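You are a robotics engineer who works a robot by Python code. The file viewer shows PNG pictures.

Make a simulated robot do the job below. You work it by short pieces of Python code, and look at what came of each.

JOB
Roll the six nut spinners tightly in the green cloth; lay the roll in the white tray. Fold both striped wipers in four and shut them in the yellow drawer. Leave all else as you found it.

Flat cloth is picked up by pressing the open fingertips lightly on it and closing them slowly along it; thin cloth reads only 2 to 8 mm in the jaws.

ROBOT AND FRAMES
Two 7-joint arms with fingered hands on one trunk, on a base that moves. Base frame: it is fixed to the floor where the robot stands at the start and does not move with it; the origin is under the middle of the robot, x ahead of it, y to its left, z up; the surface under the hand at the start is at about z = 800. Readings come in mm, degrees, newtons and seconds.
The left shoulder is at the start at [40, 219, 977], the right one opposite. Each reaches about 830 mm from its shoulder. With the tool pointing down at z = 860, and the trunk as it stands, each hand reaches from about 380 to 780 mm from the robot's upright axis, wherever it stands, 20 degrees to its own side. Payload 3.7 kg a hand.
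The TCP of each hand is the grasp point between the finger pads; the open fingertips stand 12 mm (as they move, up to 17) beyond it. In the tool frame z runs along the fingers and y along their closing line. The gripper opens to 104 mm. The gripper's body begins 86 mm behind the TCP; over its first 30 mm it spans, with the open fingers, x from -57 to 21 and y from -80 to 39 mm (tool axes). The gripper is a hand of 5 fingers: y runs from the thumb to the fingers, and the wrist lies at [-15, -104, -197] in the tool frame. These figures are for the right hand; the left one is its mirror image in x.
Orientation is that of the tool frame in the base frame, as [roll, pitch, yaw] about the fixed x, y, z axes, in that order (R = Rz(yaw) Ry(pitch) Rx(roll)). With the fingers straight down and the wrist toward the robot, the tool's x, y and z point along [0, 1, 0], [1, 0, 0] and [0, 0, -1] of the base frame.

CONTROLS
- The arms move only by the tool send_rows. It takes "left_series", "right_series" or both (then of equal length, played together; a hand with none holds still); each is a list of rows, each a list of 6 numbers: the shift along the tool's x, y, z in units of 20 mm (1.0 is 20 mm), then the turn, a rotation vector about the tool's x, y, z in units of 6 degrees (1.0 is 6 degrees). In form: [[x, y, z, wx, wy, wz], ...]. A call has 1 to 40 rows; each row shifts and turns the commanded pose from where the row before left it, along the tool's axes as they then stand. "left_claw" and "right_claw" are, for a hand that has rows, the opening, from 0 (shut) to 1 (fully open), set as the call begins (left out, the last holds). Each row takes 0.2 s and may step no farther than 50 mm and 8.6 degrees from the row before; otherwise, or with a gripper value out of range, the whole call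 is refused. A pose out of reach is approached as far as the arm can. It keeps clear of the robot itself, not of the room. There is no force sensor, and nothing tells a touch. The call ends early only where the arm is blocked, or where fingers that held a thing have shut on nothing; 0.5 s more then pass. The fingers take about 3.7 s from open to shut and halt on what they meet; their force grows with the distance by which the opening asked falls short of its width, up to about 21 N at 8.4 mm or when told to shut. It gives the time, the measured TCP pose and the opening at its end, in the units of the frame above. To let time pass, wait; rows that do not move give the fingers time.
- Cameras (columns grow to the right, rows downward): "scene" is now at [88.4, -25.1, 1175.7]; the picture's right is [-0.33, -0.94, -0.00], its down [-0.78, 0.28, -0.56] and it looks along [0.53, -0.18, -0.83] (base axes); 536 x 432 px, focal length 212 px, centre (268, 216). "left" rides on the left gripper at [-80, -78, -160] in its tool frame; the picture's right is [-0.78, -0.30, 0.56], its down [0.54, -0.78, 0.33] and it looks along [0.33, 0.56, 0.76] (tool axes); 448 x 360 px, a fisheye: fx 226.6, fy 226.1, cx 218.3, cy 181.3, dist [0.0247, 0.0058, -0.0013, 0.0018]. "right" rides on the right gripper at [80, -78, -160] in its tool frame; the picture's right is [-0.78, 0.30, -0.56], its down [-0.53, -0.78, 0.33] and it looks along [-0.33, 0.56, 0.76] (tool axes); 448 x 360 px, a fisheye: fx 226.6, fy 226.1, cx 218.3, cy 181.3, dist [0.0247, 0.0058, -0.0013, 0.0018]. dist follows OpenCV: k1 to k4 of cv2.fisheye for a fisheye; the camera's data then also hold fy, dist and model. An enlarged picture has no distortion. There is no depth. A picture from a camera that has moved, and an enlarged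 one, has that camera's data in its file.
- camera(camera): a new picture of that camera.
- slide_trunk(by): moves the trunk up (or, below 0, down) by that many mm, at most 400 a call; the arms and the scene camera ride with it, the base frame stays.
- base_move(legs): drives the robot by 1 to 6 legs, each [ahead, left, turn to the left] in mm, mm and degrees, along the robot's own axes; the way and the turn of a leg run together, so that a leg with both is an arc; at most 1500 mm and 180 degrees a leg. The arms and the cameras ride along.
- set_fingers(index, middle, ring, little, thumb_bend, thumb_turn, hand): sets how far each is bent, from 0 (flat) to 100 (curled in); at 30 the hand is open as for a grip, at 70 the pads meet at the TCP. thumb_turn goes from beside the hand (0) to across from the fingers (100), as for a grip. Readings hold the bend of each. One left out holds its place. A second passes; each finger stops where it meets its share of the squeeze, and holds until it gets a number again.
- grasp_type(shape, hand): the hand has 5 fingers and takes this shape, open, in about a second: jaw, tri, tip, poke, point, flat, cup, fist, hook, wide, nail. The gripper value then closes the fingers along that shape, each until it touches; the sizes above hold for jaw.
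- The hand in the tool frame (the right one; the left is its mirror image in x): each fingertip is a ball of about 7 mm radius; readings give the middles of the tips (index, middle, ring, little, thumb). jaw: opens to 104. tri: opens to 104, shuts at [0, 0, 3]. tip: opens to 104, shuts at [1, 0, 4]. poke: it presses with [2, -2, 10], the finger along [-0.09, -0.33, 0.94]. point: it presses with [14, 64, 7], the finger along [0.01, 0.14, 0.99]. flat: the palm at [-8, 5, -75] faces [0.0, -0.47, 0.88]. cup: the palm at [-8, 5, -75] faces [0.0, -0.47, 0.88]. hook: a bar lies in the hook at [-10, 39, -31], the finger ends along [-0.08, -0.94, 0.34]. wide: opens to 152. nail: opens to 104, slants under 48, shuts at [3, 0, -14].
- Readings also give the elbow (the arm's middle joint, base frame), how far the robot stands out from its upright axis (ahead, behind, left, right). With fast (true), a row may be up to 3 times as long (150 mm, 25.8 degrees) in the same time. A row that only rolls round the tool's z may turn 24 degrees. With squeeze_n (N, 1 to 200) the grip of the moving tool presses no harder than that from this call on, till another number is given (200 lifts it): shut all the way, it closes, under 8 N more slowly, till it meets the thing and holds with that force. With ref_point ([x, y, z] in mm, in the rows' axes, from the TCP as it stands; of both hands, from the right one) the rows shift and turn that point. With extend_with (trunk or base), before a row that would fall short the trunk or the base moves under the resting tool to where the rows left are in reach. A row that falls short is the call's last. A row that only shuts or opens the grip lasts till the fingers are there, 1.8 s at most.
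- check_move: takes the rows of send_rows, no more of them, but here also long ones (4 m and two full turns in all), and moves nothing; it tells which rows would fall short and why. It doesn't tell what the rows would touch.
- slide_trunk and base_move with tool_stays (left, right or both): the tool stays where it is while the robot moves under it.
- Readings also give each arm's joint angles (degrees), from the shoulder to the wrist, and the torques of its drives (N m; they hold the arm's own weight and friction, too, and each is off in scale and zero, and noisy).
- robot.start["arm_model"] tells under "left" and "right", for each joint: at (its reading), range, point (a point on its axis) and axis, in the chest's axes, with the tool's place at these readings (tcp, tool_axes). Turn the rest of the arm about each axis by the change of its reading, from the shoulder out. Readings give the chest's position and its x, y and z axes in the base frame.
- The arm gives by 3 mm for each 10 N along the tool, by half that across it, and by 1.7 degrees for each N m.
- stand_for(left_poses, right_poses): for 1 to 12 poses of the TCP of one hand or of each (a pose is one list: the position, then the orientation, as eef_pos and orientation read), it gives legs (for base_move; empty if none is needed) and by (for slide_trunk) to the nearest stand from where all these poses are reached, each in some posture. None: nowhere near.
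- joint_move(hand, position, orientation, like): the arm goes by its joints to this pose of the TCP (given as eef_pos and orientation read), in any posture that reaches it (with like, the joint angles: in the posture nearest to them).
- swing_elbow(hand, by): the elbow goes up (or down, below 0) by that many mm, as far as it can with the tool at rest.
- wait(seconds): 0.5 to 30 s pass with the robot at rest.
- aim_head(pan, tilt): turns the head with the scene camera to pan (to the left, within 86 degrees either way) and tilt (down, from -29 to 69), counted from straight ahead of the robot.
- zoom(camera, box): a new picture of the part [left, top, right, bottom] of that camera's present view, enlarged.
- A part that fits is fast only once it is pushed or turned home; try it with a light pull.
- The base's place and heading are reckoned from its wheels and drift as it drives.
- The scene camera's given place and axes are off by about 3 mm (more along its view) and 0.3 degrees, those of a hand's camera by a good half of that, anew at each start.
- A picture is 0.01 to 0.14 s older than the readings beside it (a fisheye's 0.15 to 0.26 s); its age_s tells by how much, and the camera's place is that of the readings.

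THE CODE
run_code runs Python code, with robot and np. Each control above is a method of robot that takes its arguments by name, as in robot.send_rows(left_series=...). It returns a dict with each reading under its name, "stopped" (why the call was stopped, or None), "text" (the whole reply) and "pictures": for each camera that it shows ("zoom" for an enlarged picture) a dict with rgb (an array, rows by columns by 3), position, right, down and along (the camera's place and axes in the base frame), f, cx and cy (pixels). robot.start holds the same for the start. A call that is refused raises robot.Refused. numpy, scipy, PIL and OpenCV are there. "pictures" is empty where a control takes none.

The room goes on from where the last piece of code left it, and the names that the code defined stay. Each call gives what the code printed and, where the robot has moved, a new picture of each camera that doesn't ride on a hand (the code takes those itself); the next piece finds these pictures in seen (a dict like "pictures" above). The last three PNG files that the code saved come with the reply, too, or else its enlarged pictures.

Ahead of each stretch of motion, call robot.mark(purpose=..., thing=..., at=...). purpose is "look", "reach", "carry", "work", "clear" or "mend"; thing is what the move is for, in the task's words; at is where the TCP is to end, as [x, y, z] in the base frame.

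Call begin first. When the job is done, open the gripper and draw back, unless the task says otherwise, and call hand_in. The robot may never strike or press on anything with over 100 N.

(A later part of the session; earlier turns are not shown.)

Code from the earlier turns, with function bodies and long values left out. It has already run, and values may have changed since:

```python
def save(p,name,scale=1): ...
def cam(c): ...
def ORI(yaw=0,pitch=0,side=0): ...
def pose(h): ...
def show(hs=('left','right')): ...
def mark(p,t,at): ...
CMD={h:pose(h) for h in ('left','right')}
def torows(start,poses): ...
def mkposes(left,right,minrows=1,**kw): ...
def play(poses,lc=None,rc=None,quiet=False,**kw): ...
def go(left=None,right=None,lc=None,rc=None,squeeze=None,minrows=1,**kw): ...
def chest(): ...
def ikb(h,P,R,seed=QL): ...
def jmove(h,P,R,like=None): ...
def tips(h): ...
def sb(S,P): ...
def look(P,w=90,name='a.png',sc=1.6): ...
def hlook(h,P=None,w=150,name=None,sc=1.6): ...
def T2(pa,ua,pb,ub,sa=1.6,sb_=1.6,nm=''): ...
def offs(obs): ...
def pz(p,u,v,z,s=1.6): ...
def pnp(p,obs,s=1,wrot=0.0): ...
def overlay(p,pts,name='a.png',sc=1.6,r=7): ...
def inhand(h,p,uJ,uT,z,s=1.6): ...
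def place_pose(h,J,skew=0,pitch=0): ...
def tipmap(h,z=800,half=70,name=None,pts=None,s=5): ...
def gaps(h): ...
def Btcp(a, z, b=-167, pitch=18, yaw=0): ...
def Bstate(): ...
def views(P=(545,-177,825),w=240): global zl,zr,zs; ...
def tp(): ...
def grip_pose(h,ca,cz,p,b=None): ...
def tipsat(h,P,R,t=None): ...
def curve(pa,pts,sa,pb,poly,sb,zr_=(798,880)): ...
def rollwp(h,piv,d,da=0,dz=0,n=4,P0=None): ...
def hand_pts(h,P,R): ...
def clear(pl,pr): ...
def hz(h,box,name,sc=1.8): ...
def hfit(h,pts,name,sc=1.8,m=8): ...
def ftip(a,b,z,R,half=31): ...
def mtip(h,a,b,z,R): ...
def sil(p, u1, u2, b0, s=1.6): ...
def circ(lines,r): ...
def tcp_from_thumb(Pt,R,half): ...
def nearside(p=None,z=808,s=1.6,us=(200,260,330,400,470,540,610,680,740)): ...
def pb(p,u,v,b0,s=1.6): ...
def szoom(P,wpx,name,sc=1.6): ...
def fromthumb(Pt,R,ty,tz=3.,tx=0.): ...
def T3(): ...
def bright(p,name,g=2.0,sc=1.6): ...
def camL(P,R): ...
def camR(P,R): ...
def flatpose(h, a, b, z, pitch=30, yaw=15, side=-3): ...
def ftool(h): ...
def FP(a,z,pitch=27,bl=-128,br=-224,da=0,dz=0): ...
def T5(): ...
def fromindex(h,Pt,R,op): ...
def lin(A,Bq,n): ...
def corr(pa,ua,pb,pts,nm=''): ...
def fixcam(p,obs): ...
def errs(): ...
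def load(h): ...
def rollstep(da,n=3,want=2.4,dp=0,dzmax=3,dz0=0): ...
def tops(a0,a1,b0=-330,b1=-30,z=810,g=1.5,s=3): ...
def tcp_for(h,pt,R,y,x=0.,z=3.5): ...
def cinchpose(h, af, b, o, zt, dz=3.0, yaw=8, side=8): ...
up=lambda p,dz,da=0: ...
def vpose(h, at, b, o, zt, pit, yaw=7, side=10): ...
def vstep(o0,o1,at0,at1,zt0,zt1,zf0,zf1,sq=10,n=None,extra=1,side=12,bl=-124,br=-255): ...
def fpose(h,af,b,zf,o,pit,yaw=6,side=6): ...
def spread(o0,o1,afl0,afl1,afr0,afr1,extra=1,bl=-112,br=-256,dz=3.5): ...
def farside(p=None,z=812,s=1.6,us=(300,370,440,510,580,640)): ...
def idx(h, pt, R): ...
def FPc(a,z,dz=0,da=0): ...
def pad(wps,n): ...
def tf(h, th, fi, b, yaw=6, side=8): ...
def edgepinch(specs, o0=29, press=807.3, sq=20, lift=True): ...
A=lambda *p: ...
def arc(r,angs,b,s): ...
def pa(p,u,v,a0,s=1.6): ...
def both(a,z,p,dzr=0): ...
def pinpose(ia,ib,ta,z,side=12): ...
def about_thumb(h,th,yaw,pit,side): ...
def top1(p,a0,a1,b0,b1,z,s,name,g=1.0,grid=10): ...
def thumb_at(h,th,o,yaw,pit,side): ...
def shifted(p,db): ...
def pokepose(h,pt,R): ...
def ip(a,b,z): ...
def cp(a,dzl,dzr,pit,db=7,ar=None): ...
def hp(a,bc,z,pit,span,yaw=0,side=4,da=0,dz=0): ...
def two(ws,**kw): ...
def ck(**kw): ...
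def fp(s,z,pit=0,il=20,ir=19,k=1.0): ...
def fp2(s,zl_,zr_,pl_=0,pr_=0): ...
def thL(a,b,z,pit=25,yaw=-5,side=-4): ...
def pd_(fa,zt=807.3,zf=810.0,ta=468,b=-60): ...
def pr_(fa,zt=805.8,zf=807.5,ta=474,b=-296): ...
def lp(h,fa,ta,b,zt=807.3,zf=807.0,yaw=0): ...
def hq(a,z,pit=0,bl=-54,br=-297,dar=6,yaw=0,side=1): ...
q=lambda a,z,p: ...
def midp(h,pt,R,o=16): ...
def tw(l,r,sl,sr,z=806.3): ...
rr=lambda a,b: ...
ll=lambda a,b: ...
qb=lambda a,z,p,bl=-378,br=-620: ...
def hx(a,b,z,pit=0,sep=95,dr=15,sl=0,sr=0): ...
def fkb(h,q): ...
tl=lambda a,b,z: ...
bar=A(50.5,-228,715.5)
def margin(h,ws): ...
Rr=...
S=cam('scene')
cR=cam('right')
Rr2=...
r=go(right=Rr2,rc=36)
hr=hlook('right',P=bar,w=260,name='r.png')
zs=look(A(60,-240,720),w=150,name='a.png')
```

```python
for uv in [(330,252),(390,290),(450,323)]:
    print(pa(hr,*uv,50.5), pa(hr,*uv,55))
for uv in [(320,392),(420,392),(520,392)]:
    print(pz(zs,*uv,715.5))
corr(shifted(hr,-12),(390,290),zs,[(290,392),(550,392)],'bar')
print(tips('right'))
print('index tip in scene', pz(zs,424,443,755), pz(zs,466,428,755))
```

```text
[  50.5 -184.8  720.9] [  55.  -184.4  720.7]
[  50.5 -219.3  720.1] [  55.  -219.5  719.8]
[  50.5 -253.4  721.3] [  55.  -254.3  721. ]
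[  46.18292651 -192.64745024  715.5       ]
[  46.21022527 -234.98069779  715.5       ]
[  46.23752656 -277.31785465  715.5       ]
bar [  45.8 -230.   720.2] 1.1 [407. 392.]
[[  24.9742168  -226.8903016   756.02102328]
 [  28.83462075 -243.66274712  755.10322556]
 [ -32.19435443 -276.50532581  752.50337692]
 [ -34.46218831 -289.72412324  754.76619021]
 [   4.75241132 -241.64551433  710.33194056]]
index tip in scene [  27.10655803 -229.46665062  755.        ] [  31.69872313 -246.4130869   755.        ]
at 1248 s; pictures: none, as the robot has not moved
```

```python
print(pz(zs,275,290,720),pz(zs,548,290,720), pz(zs,420,268,768), pz(zs,420,218,768))
RH=ORI(15,64,0); zt=RH[:,2]
bar=A(47,-230,719.5)
G=bar+zt*2
mark('reach','yellow drawer handle',G)
r=go(right=[(G,RH)],minrows=4)
print(load('right'))
r=go(right=[(G,RH)],rc=0,squeeze=21)
print(r.get('stopped'),load('right')); show()
hr=hlook('right',P=bar,w=200,name='r.png')
zs=look(A(60,-240,720),w=150,name='a.png')
```

```text
[  81.65127065 -174.54666778  720.        ] [  81.73349782 -294.7206607   720.        ] [  82.57508185 -232.46672167  768.        ] [ 100.36155826 -234.44836387  768.        ]
right 4 rows -> [  49.9 -230.   718.9] [15.3 64.3 -0.5] err [ 1.2 -0.5  0.3] 0.4 open 35.1
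[ 1.69100078 -0.55864334  0.07674229]
right 1 rows -> [  54.5 -231.4  718. ] [14.6 64.4  0. ] err [ 5.7 -1.9 -0.6] 0.6 open 0.0
None [ 6.24267253 -1.97719343 -0.82325771]
left [254.3  29.8 880.6] [-45.1   8.2   0.2] open 30.4 tri q [ 46.  77. -64. 138.  56. -42.  22.] elb [   7.  373. 1091.]
right [  54.5 -231.4  718. ] [14.6 64.4  0. ] open 0.0 tri q [  -4.   35. -101.   92.   68.   97.  -60.] elb [ -89. -534.  877.]
t 1251.4 base [-100.8 -151.9] 7.5 chest z 1147.5
at 1251 s; pictures: scene, r.png, a.png
```

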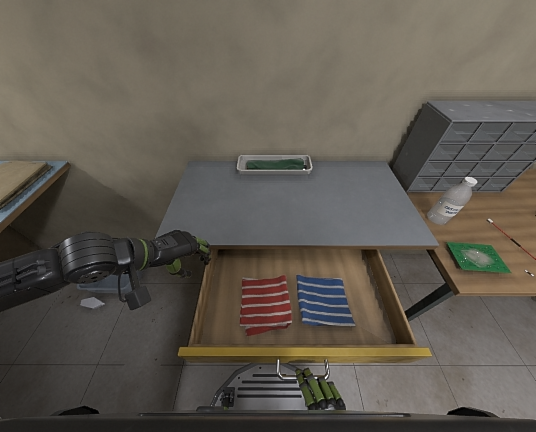

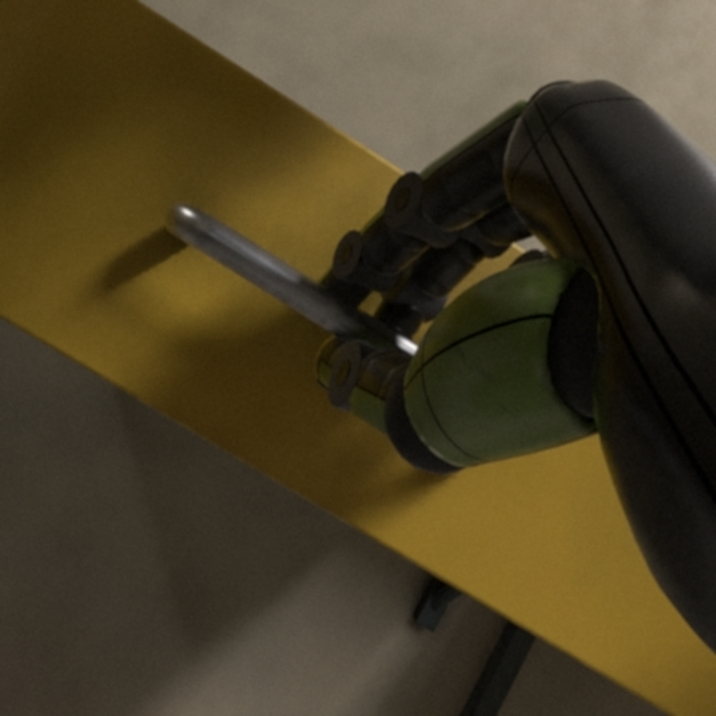

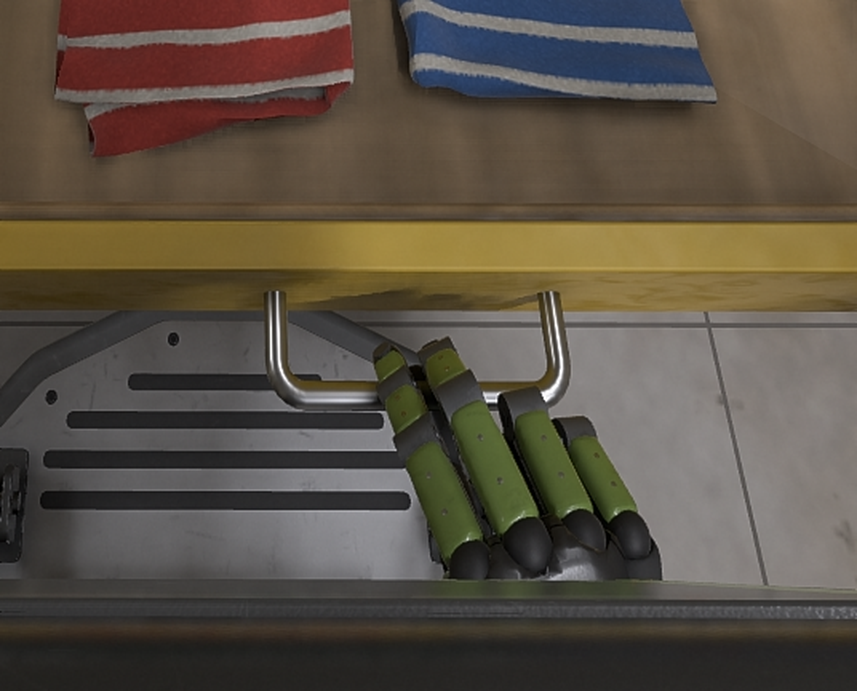

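```python
P,R=pose('right')
pts,r_=hand_pts('right',P+A(318,0,0),R)
for p,q in zip(pts,r_):
    if p[0]+q>340: print(p.round(0),q)
ck(right=[(G+A(320,0,0),RH)])
```

```text
[ 383. -221.  767.] 10.0
[ 387. -238.  767.] 10.0
[ 354. -228.  787.] 10.0
[ 348. -284.  780.] 10.0
[ 343. -239.  677.] 10.0
8 every row is in reach
at 1251 s; pictures: scene
```

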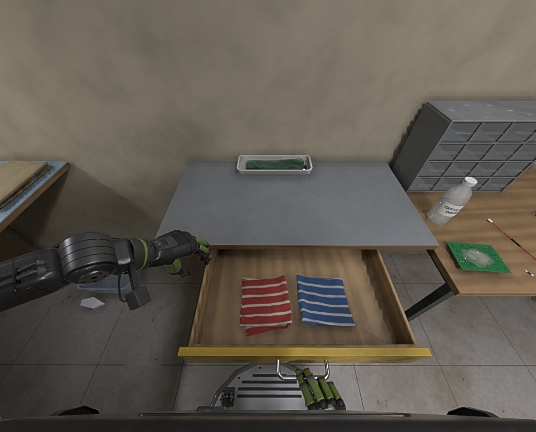

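```python
E=G+A(286,0,0)
mark('work','yellow drawer',G+A(305,0,0))
r=go(right=[(E,RH)],v=24,v0=8,v1=8)
print(r.get('stopped'),load('right')); show()
hr=hlook('right',w=260,name='r.png')
zs=look(A(350,-240,740),w=150,name='a.png')
```

```text
right 14 rows -> [ 334.5 -229.1  715.9] [15.6 64.  -0.2] err [-0.3  0.5 -2.7] 0.4 open 1.6
None [ 0.2471275   0.36912153 -2.92325771]
left [254.4  30.3 880.6] [-45.1   8.2   0.2] open 30.4 tri q [ 46.  77. -64. 138.  55. -42.  22.] elb [   7.  373. 1092.]
right [ 334.5 -229.1  715.9] [15.6 64.  -0.2] open 1.6 tri q [ 22.  32. -89.  83.  89.  70. -47.] elb [  42. -519.  890.]
t 1255.0 base [-100.9 -151.9] 7.5 chest z 1148.0
at 1255 s; pictures: scene, r.png, a.png
```

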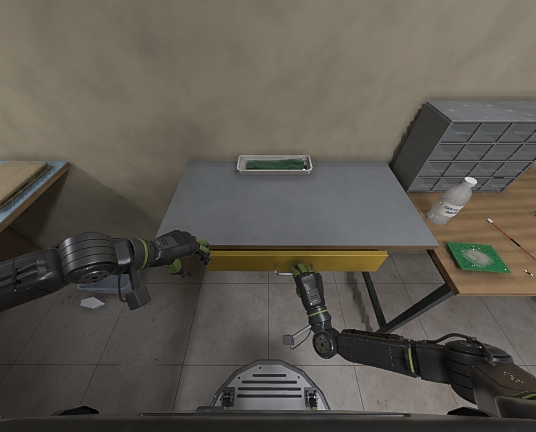

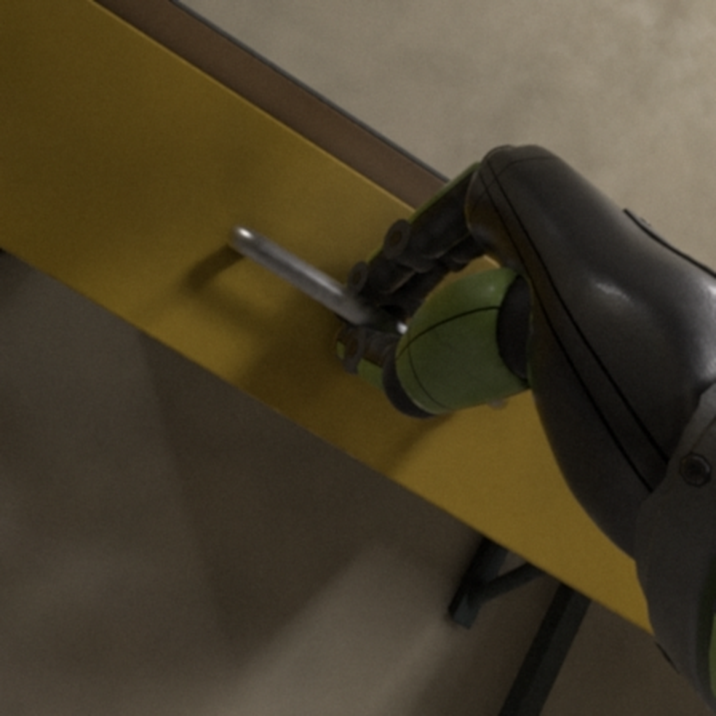

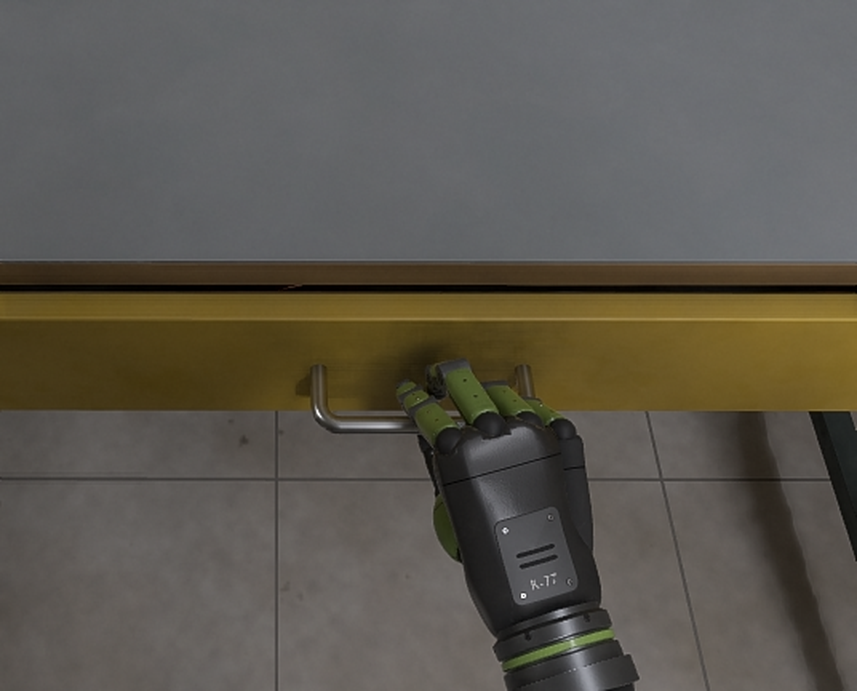

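```python
f=pz(zs,200,321,768); print(f, pz(zs,200,293,768), pz(zs,200,261,800), pa(zs,200,285,370))
rem=382-f[0]; print('remaining',rem)
cur=CMD['right'][0].copy()
cur=cur+A(max(0,rem-6),0,0)
r=go(right=[(cur,RH)],minrows=3); print(load('right'))
for i in range(6):
    if load('right')[0]<-2.5: break
    cur=cur+A(5,0,0)
    r=go(right=[(cur,RH)]); print(load('right'))
hr=hlook('right',w=260,name='r.png')
zs=look(A(350,-240,740),w=150,name='a.png')
```

```text
[ 353.5578853  -107.14447784  768.        ] [ 371.93010053 -106.38027699  768.        ] [ 372.12202442 -107.80975146  800.        ] [ 370.  -107.   779.3]
remaining 28.44211470176026
STOPPED: stopped in row 3 (right hand): the held thing left the tool; the commanded pose is now the measured one
right 3 rows -> [ 350.6 -228.8  715.5] [15.1 64.3  0. ] err [0. 0. 0.] 0.0 open 0.0
[ 0.5 -0.1 -0.2]
right 1 rows -> [ 359.9 -229.6  713.7] [15.3 63.4  0. ] err [-2.2 -0.  -4.9] 0.6 open 0.0
[-1.73411171 -0.12465907 -5.12325771]
right 1 rows -> [ 364.3 -229.8  712.5] [15.5 63.5 -0.2] err [-2.8 -0.3 -6.1] 0.6 open 0.0
[-2.33333642 -0.41306304 -6.32325771]
right 1 rows -> [ 370.  -229.9  713.7] [15.3 63.5  0. ] err [-2.2 -0.4 -4.9] 0.6 open 0.0
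[-1.6899929  -0.46477271 -5.12325771]
right 1 rows -> [ 373.4 -229.5  713.2] [15.6 63.5 -0.2] err [-3.8 -0.  -5.4] 0.6 open 0.0
[-3.31286666 -0.11119333 -5.62325771]
at 1259 s; pictures: scene, r.png, a.png
```

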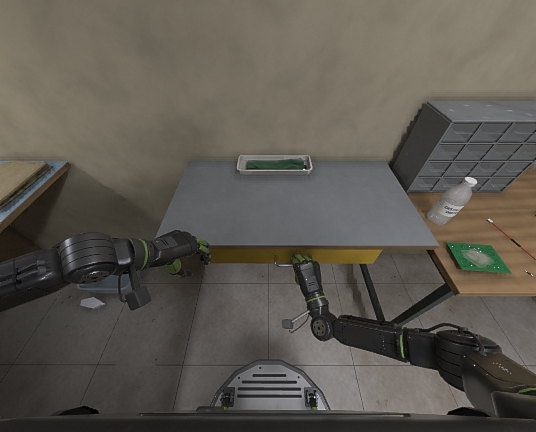

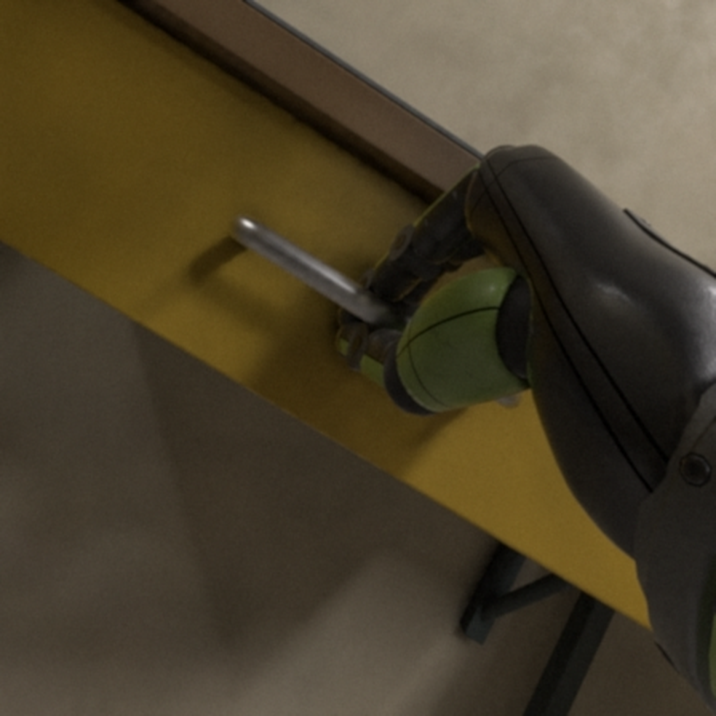

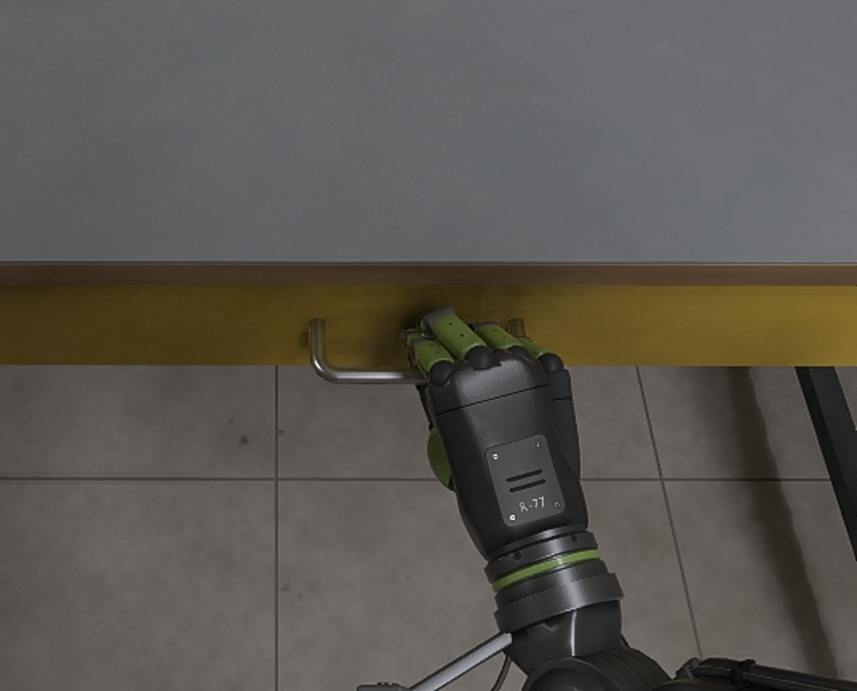

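```python
for z in (715.5,720):
    print(z,'bar',pz(zs,370,378,z).round(1),'post root',pz(zs,317,321,z).round(1))
print('edge',pz(zs,200,261,800).round(1))
# start picture for comparison
S0=robot.start['pictures']['scene']; print(S0['position'])
save(S0,'s0.png',1.6)
S=cam('scene'); save(S,'s.png',1.6)
zz=look(A(380,20,740),w=90,name='a.png')
```

```text
715.5 bar [ 347.  -205.4  715.5] post root [ 385.5 -175.1  715.5]
720 bar [ 344.5 -205.   720. ] post root [ 382.8 -174.9  720. ]
edge [ 372.1 -108.1  800. ]
[  88.4  -25.1 1175.7]
at 1259 s; pictures: s0.png, s.png, a.png
```

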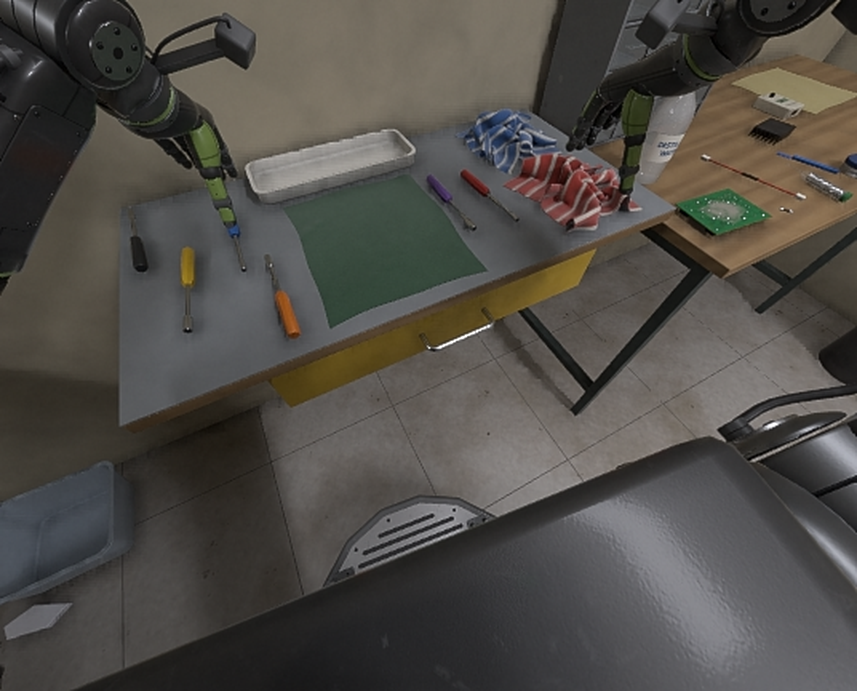

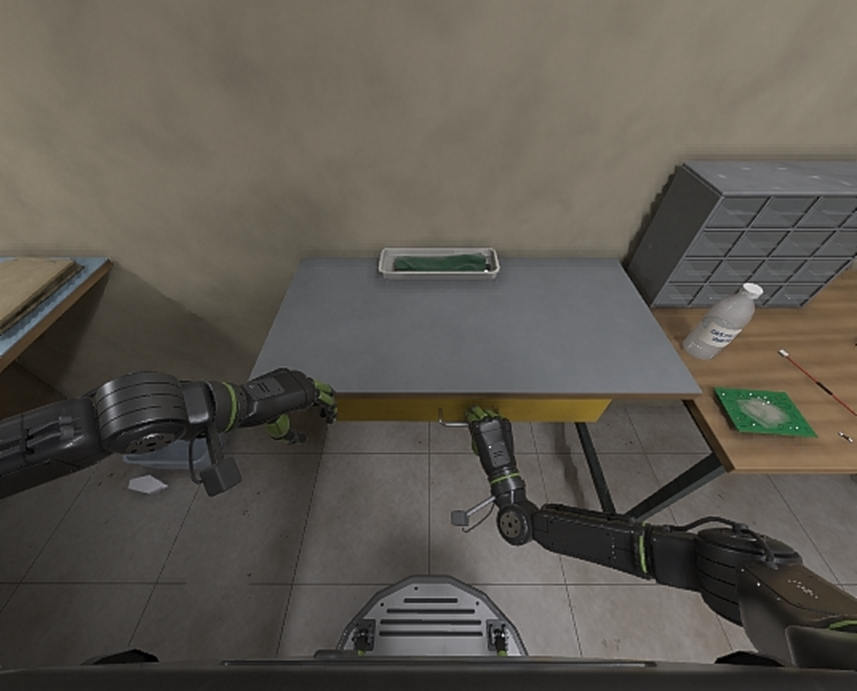

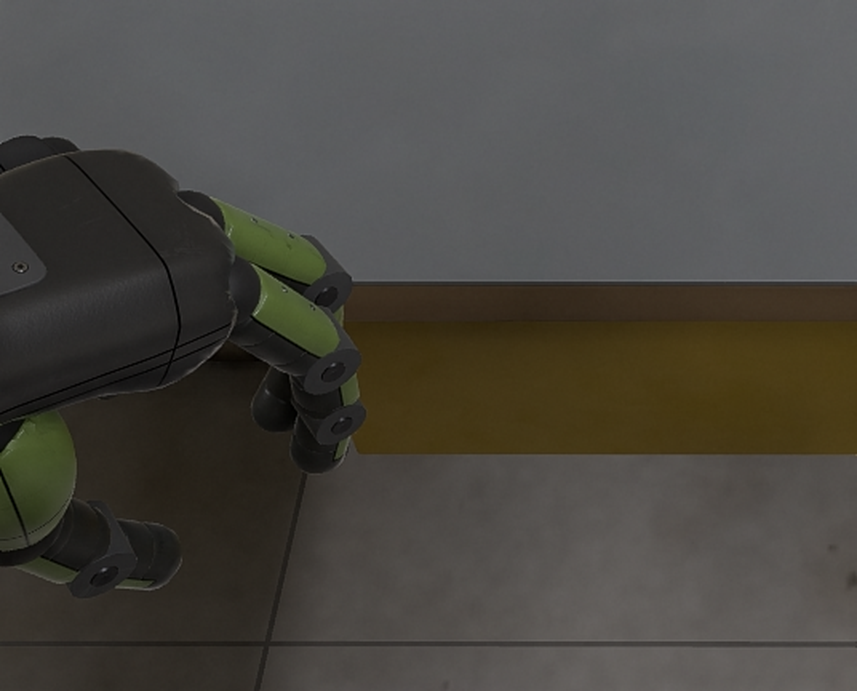

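```python
za=look(A(365,-180,720),w=60,name='a.png')
cur=cur+A(4,0,-3.5)
r=go(right=[(cur,RH)]); print(load('right'))
zb=look(A(365,-180,720),w=60,name='b.png')
print(za['position'],zb['position'])
hr=hlook('right',w=260,name='r.png')
```

```text
right 1 rows -> [ 374.6 -229.5  712.3] [15.4 63.7  0. ] err [-6.6  0.  -2.8] 0.5 open 0.0
[-6.0969227  -0.07271899 -3.02325771]
[  15.  -148.2 1357.7] [  13.  -148.5 1357.9]
at 1260 s; pictures: scene, a.png, b.png, r.png
```

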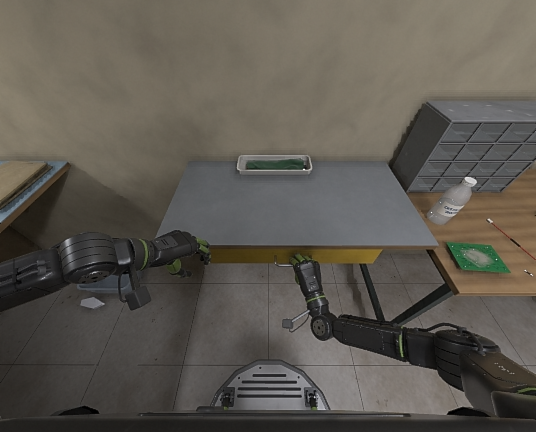

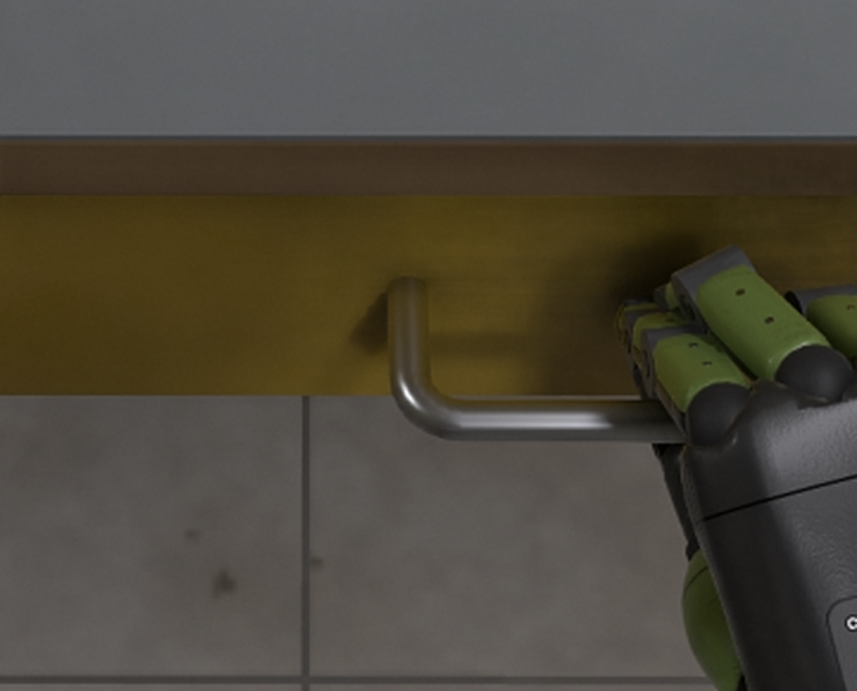

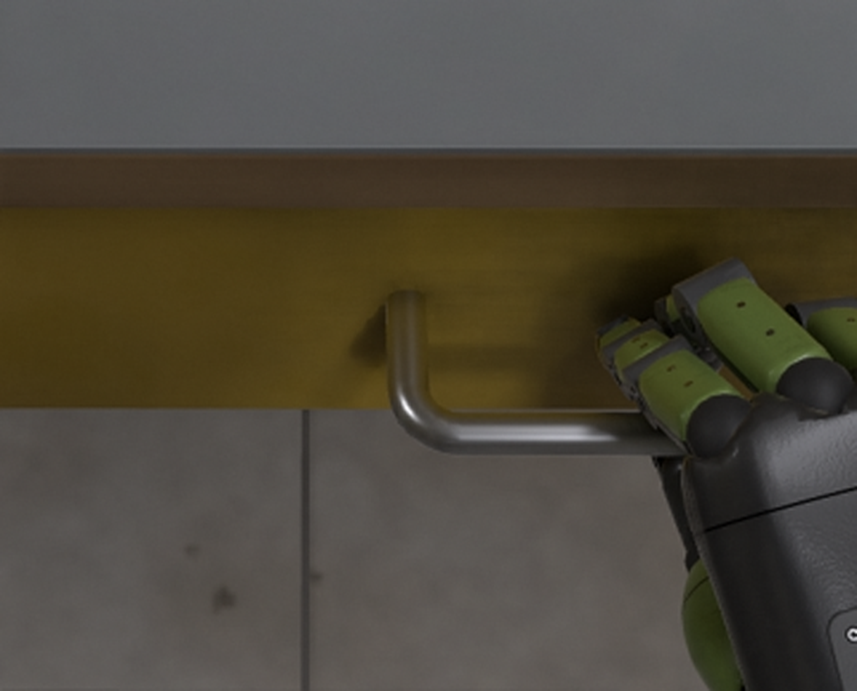

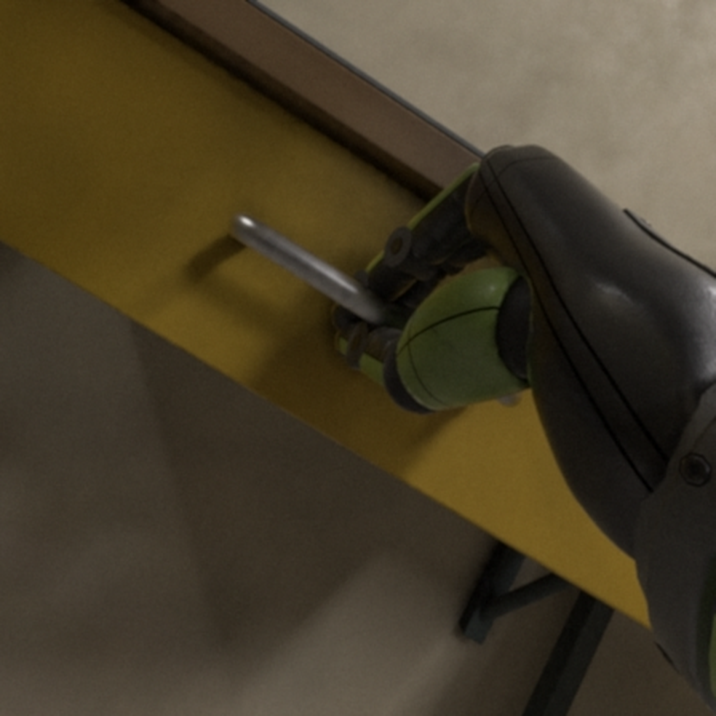

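```python
Pb=A(361,-231,714)
mark('clear','yellow drawer handle',Pb)
ps=mkposes(None,[(Pb,RH)],2)['right']
ps=list(ps)+[ps[-1]]*5
r=play({'right':ps},rc=44)
print(r.get('stopped'),load('right')); show()
print(tips('right').round(0))
hr=hlook('right',w=260,name='r.png')
zb=look(A(365,-200,720),w=80,name='b.png')
```

```text
right 7 rows -> [ 357.7 -230.3  714.3] [15.3 63.8  0. ] err [-3.3  0.7  0.3] 0.3 open 45.2
None [-2.77009105  0.62904603  0.1       ]
left [253.6  30.2 880.6] [-45.1   8.2   0.2] open 30.4 tri q [ 46.  77. -64. 138.  55. -42.  22.] elb [   7.  373. 1092.]
right [ 357.7 -230.3  714.3] [15.3 63.8  0. ] open 45.2 tri q [ 24.  31. -87.  80.  89.  68. -45.] elb [  49. -513.  890.]
t 1261.3 base [-101.  -151.9] 7.5 chest z 1148.0
[[ 371. -218.  738.]
 [ 376. -234.  740.]
 [ 313. -268.  733.]
 [ 310. -281.  734.]
 [ 347. -233.  685.]]
at 1261 s; pictures: scene, r.png, b.png
```

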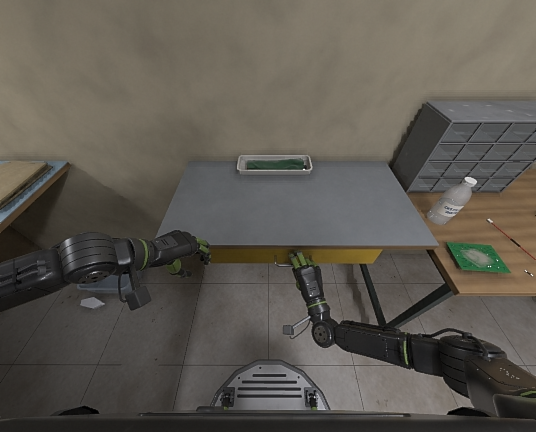

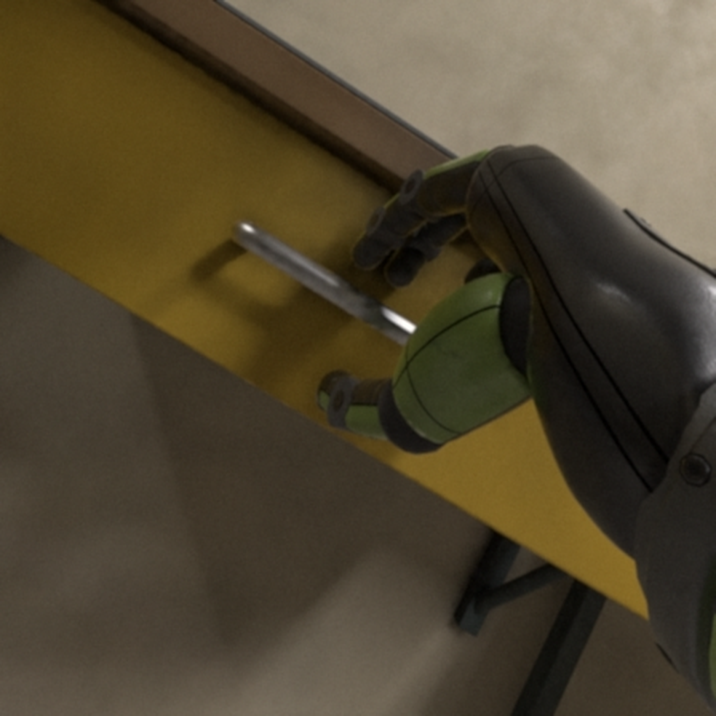

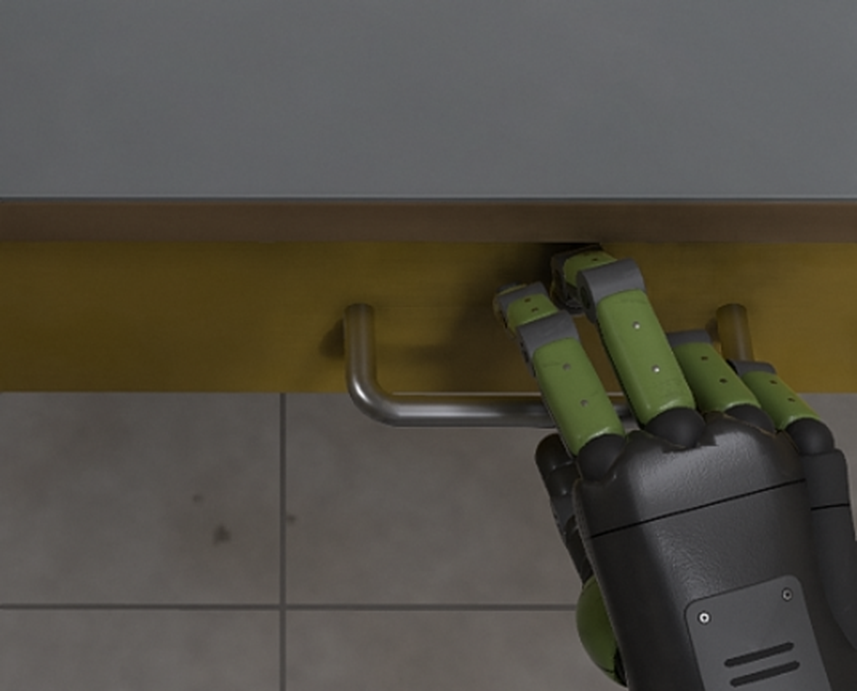

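```python
Rw=[(A(300,-240,726),RH),(A(215,-310,800),ORI(15,58,0))]
t=ck(right=Rw)
if 'every row' in t:
    mark('clear','yellow drawer',Rw[-1][0])
    r=go(left=[CMD['left']],right=Rw,lc=80,rc=80,minrows=8)
    print(r.get('stopped')); show()
zb=look(A(365,-200,720),w=80,name='b.png')
zt_=look(A(775,-175,820),w=90,name='a.png')
S=cam('scene'); save(S,'s.png',1.6)
```

```text
5 every row is in reach
left 8 rows -> [253.7  29.1 881. ] [-45.1   8.2   0.2] err [-0.5  0.1  0.4] 0.1 open 78.8
right 8 rows -> [ 215.5 -310.3  801. ] [15.4 57.8 -0.6] err [ 0.5 -0.3  1. ] 0.4 open 80.3
None
left [253.7  29.1 881. ] [-45.1   8.2   0.2] open 78.8 tri q [ 46.  76. -64. 138.  55. -42.  22.] elb [   7.  373. 1091.]
right [ 215.5 -310.3  801. ] [15.4 57.8 -0.6] open 80.3 tri q [ 13.  59. -92. 121.  89.  74. -60.] elb [ -24. -630.  973.]
t 1263.9 base [-100.9 -151.9] 7.5 chest z 1148.0
at 1264 s; pictures: scene, b.png, a.png, s.png
```

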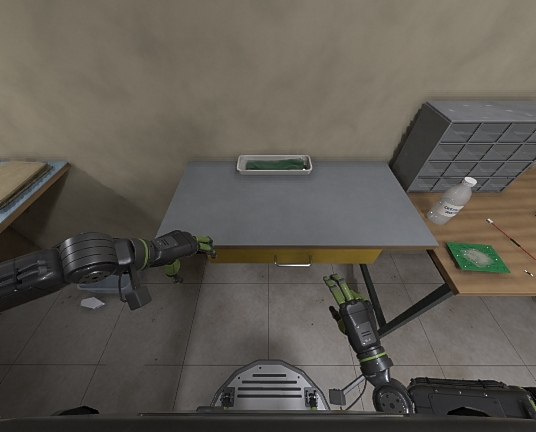

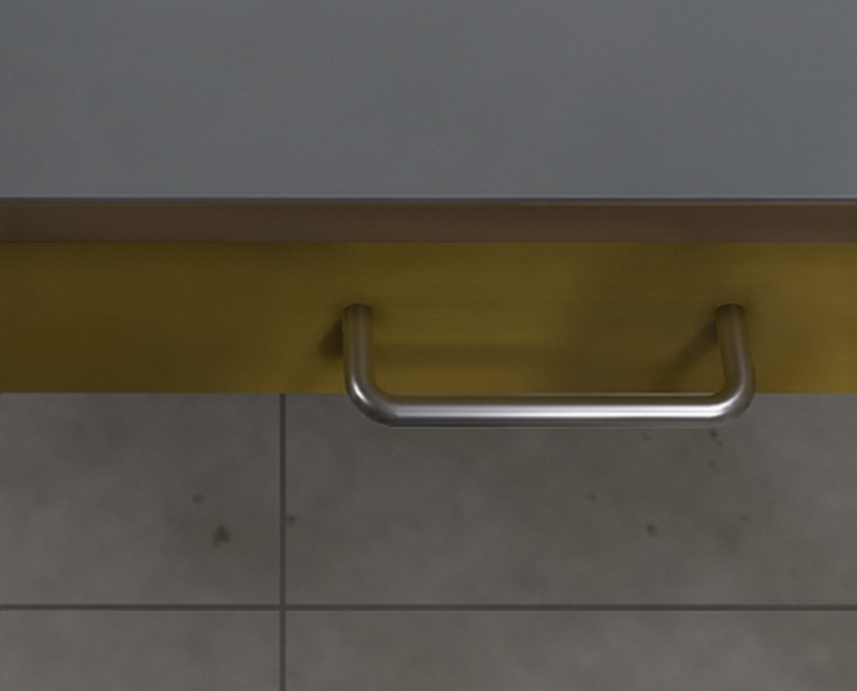

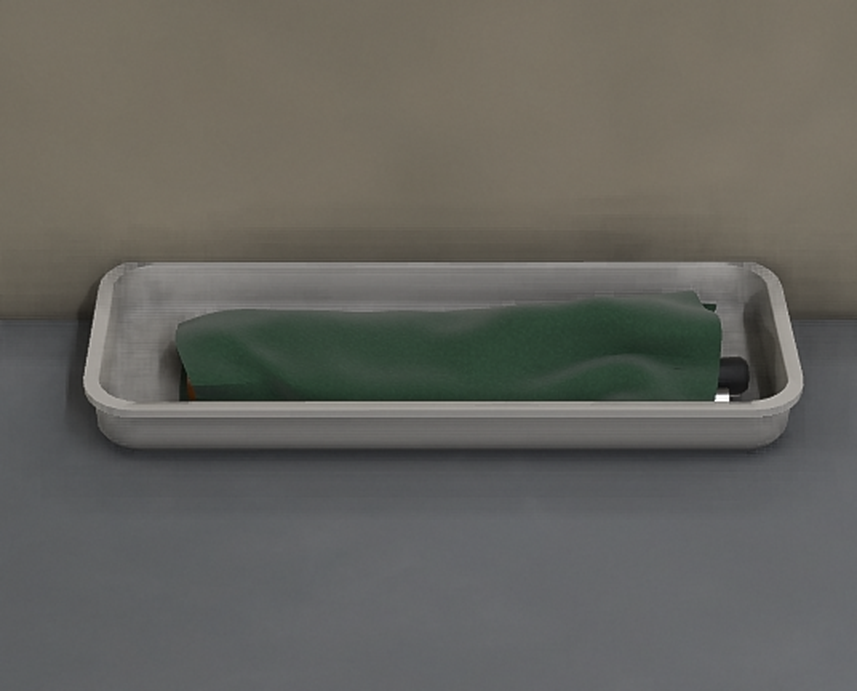

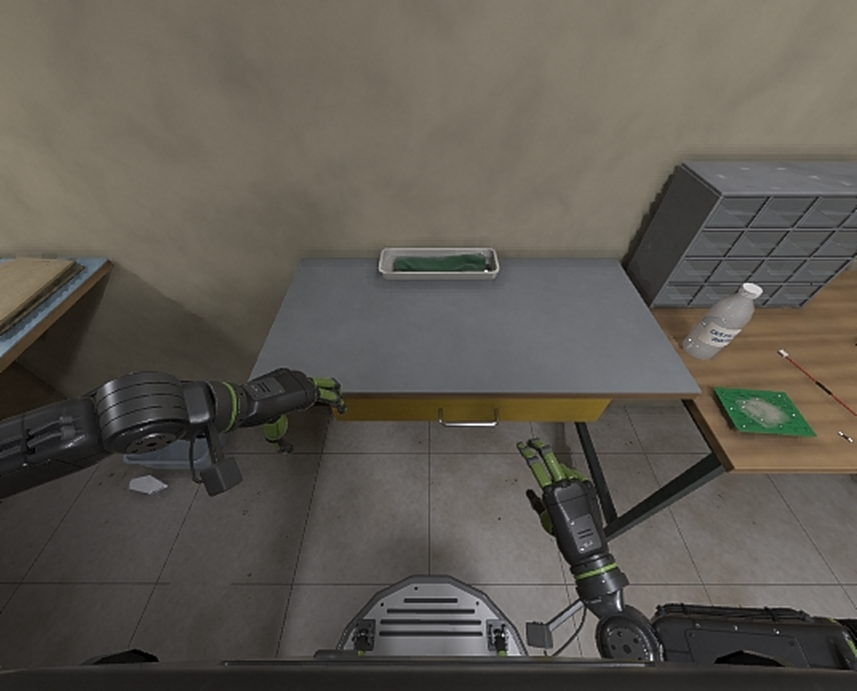

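Request:
hand_in()

```text
Handed in.
```

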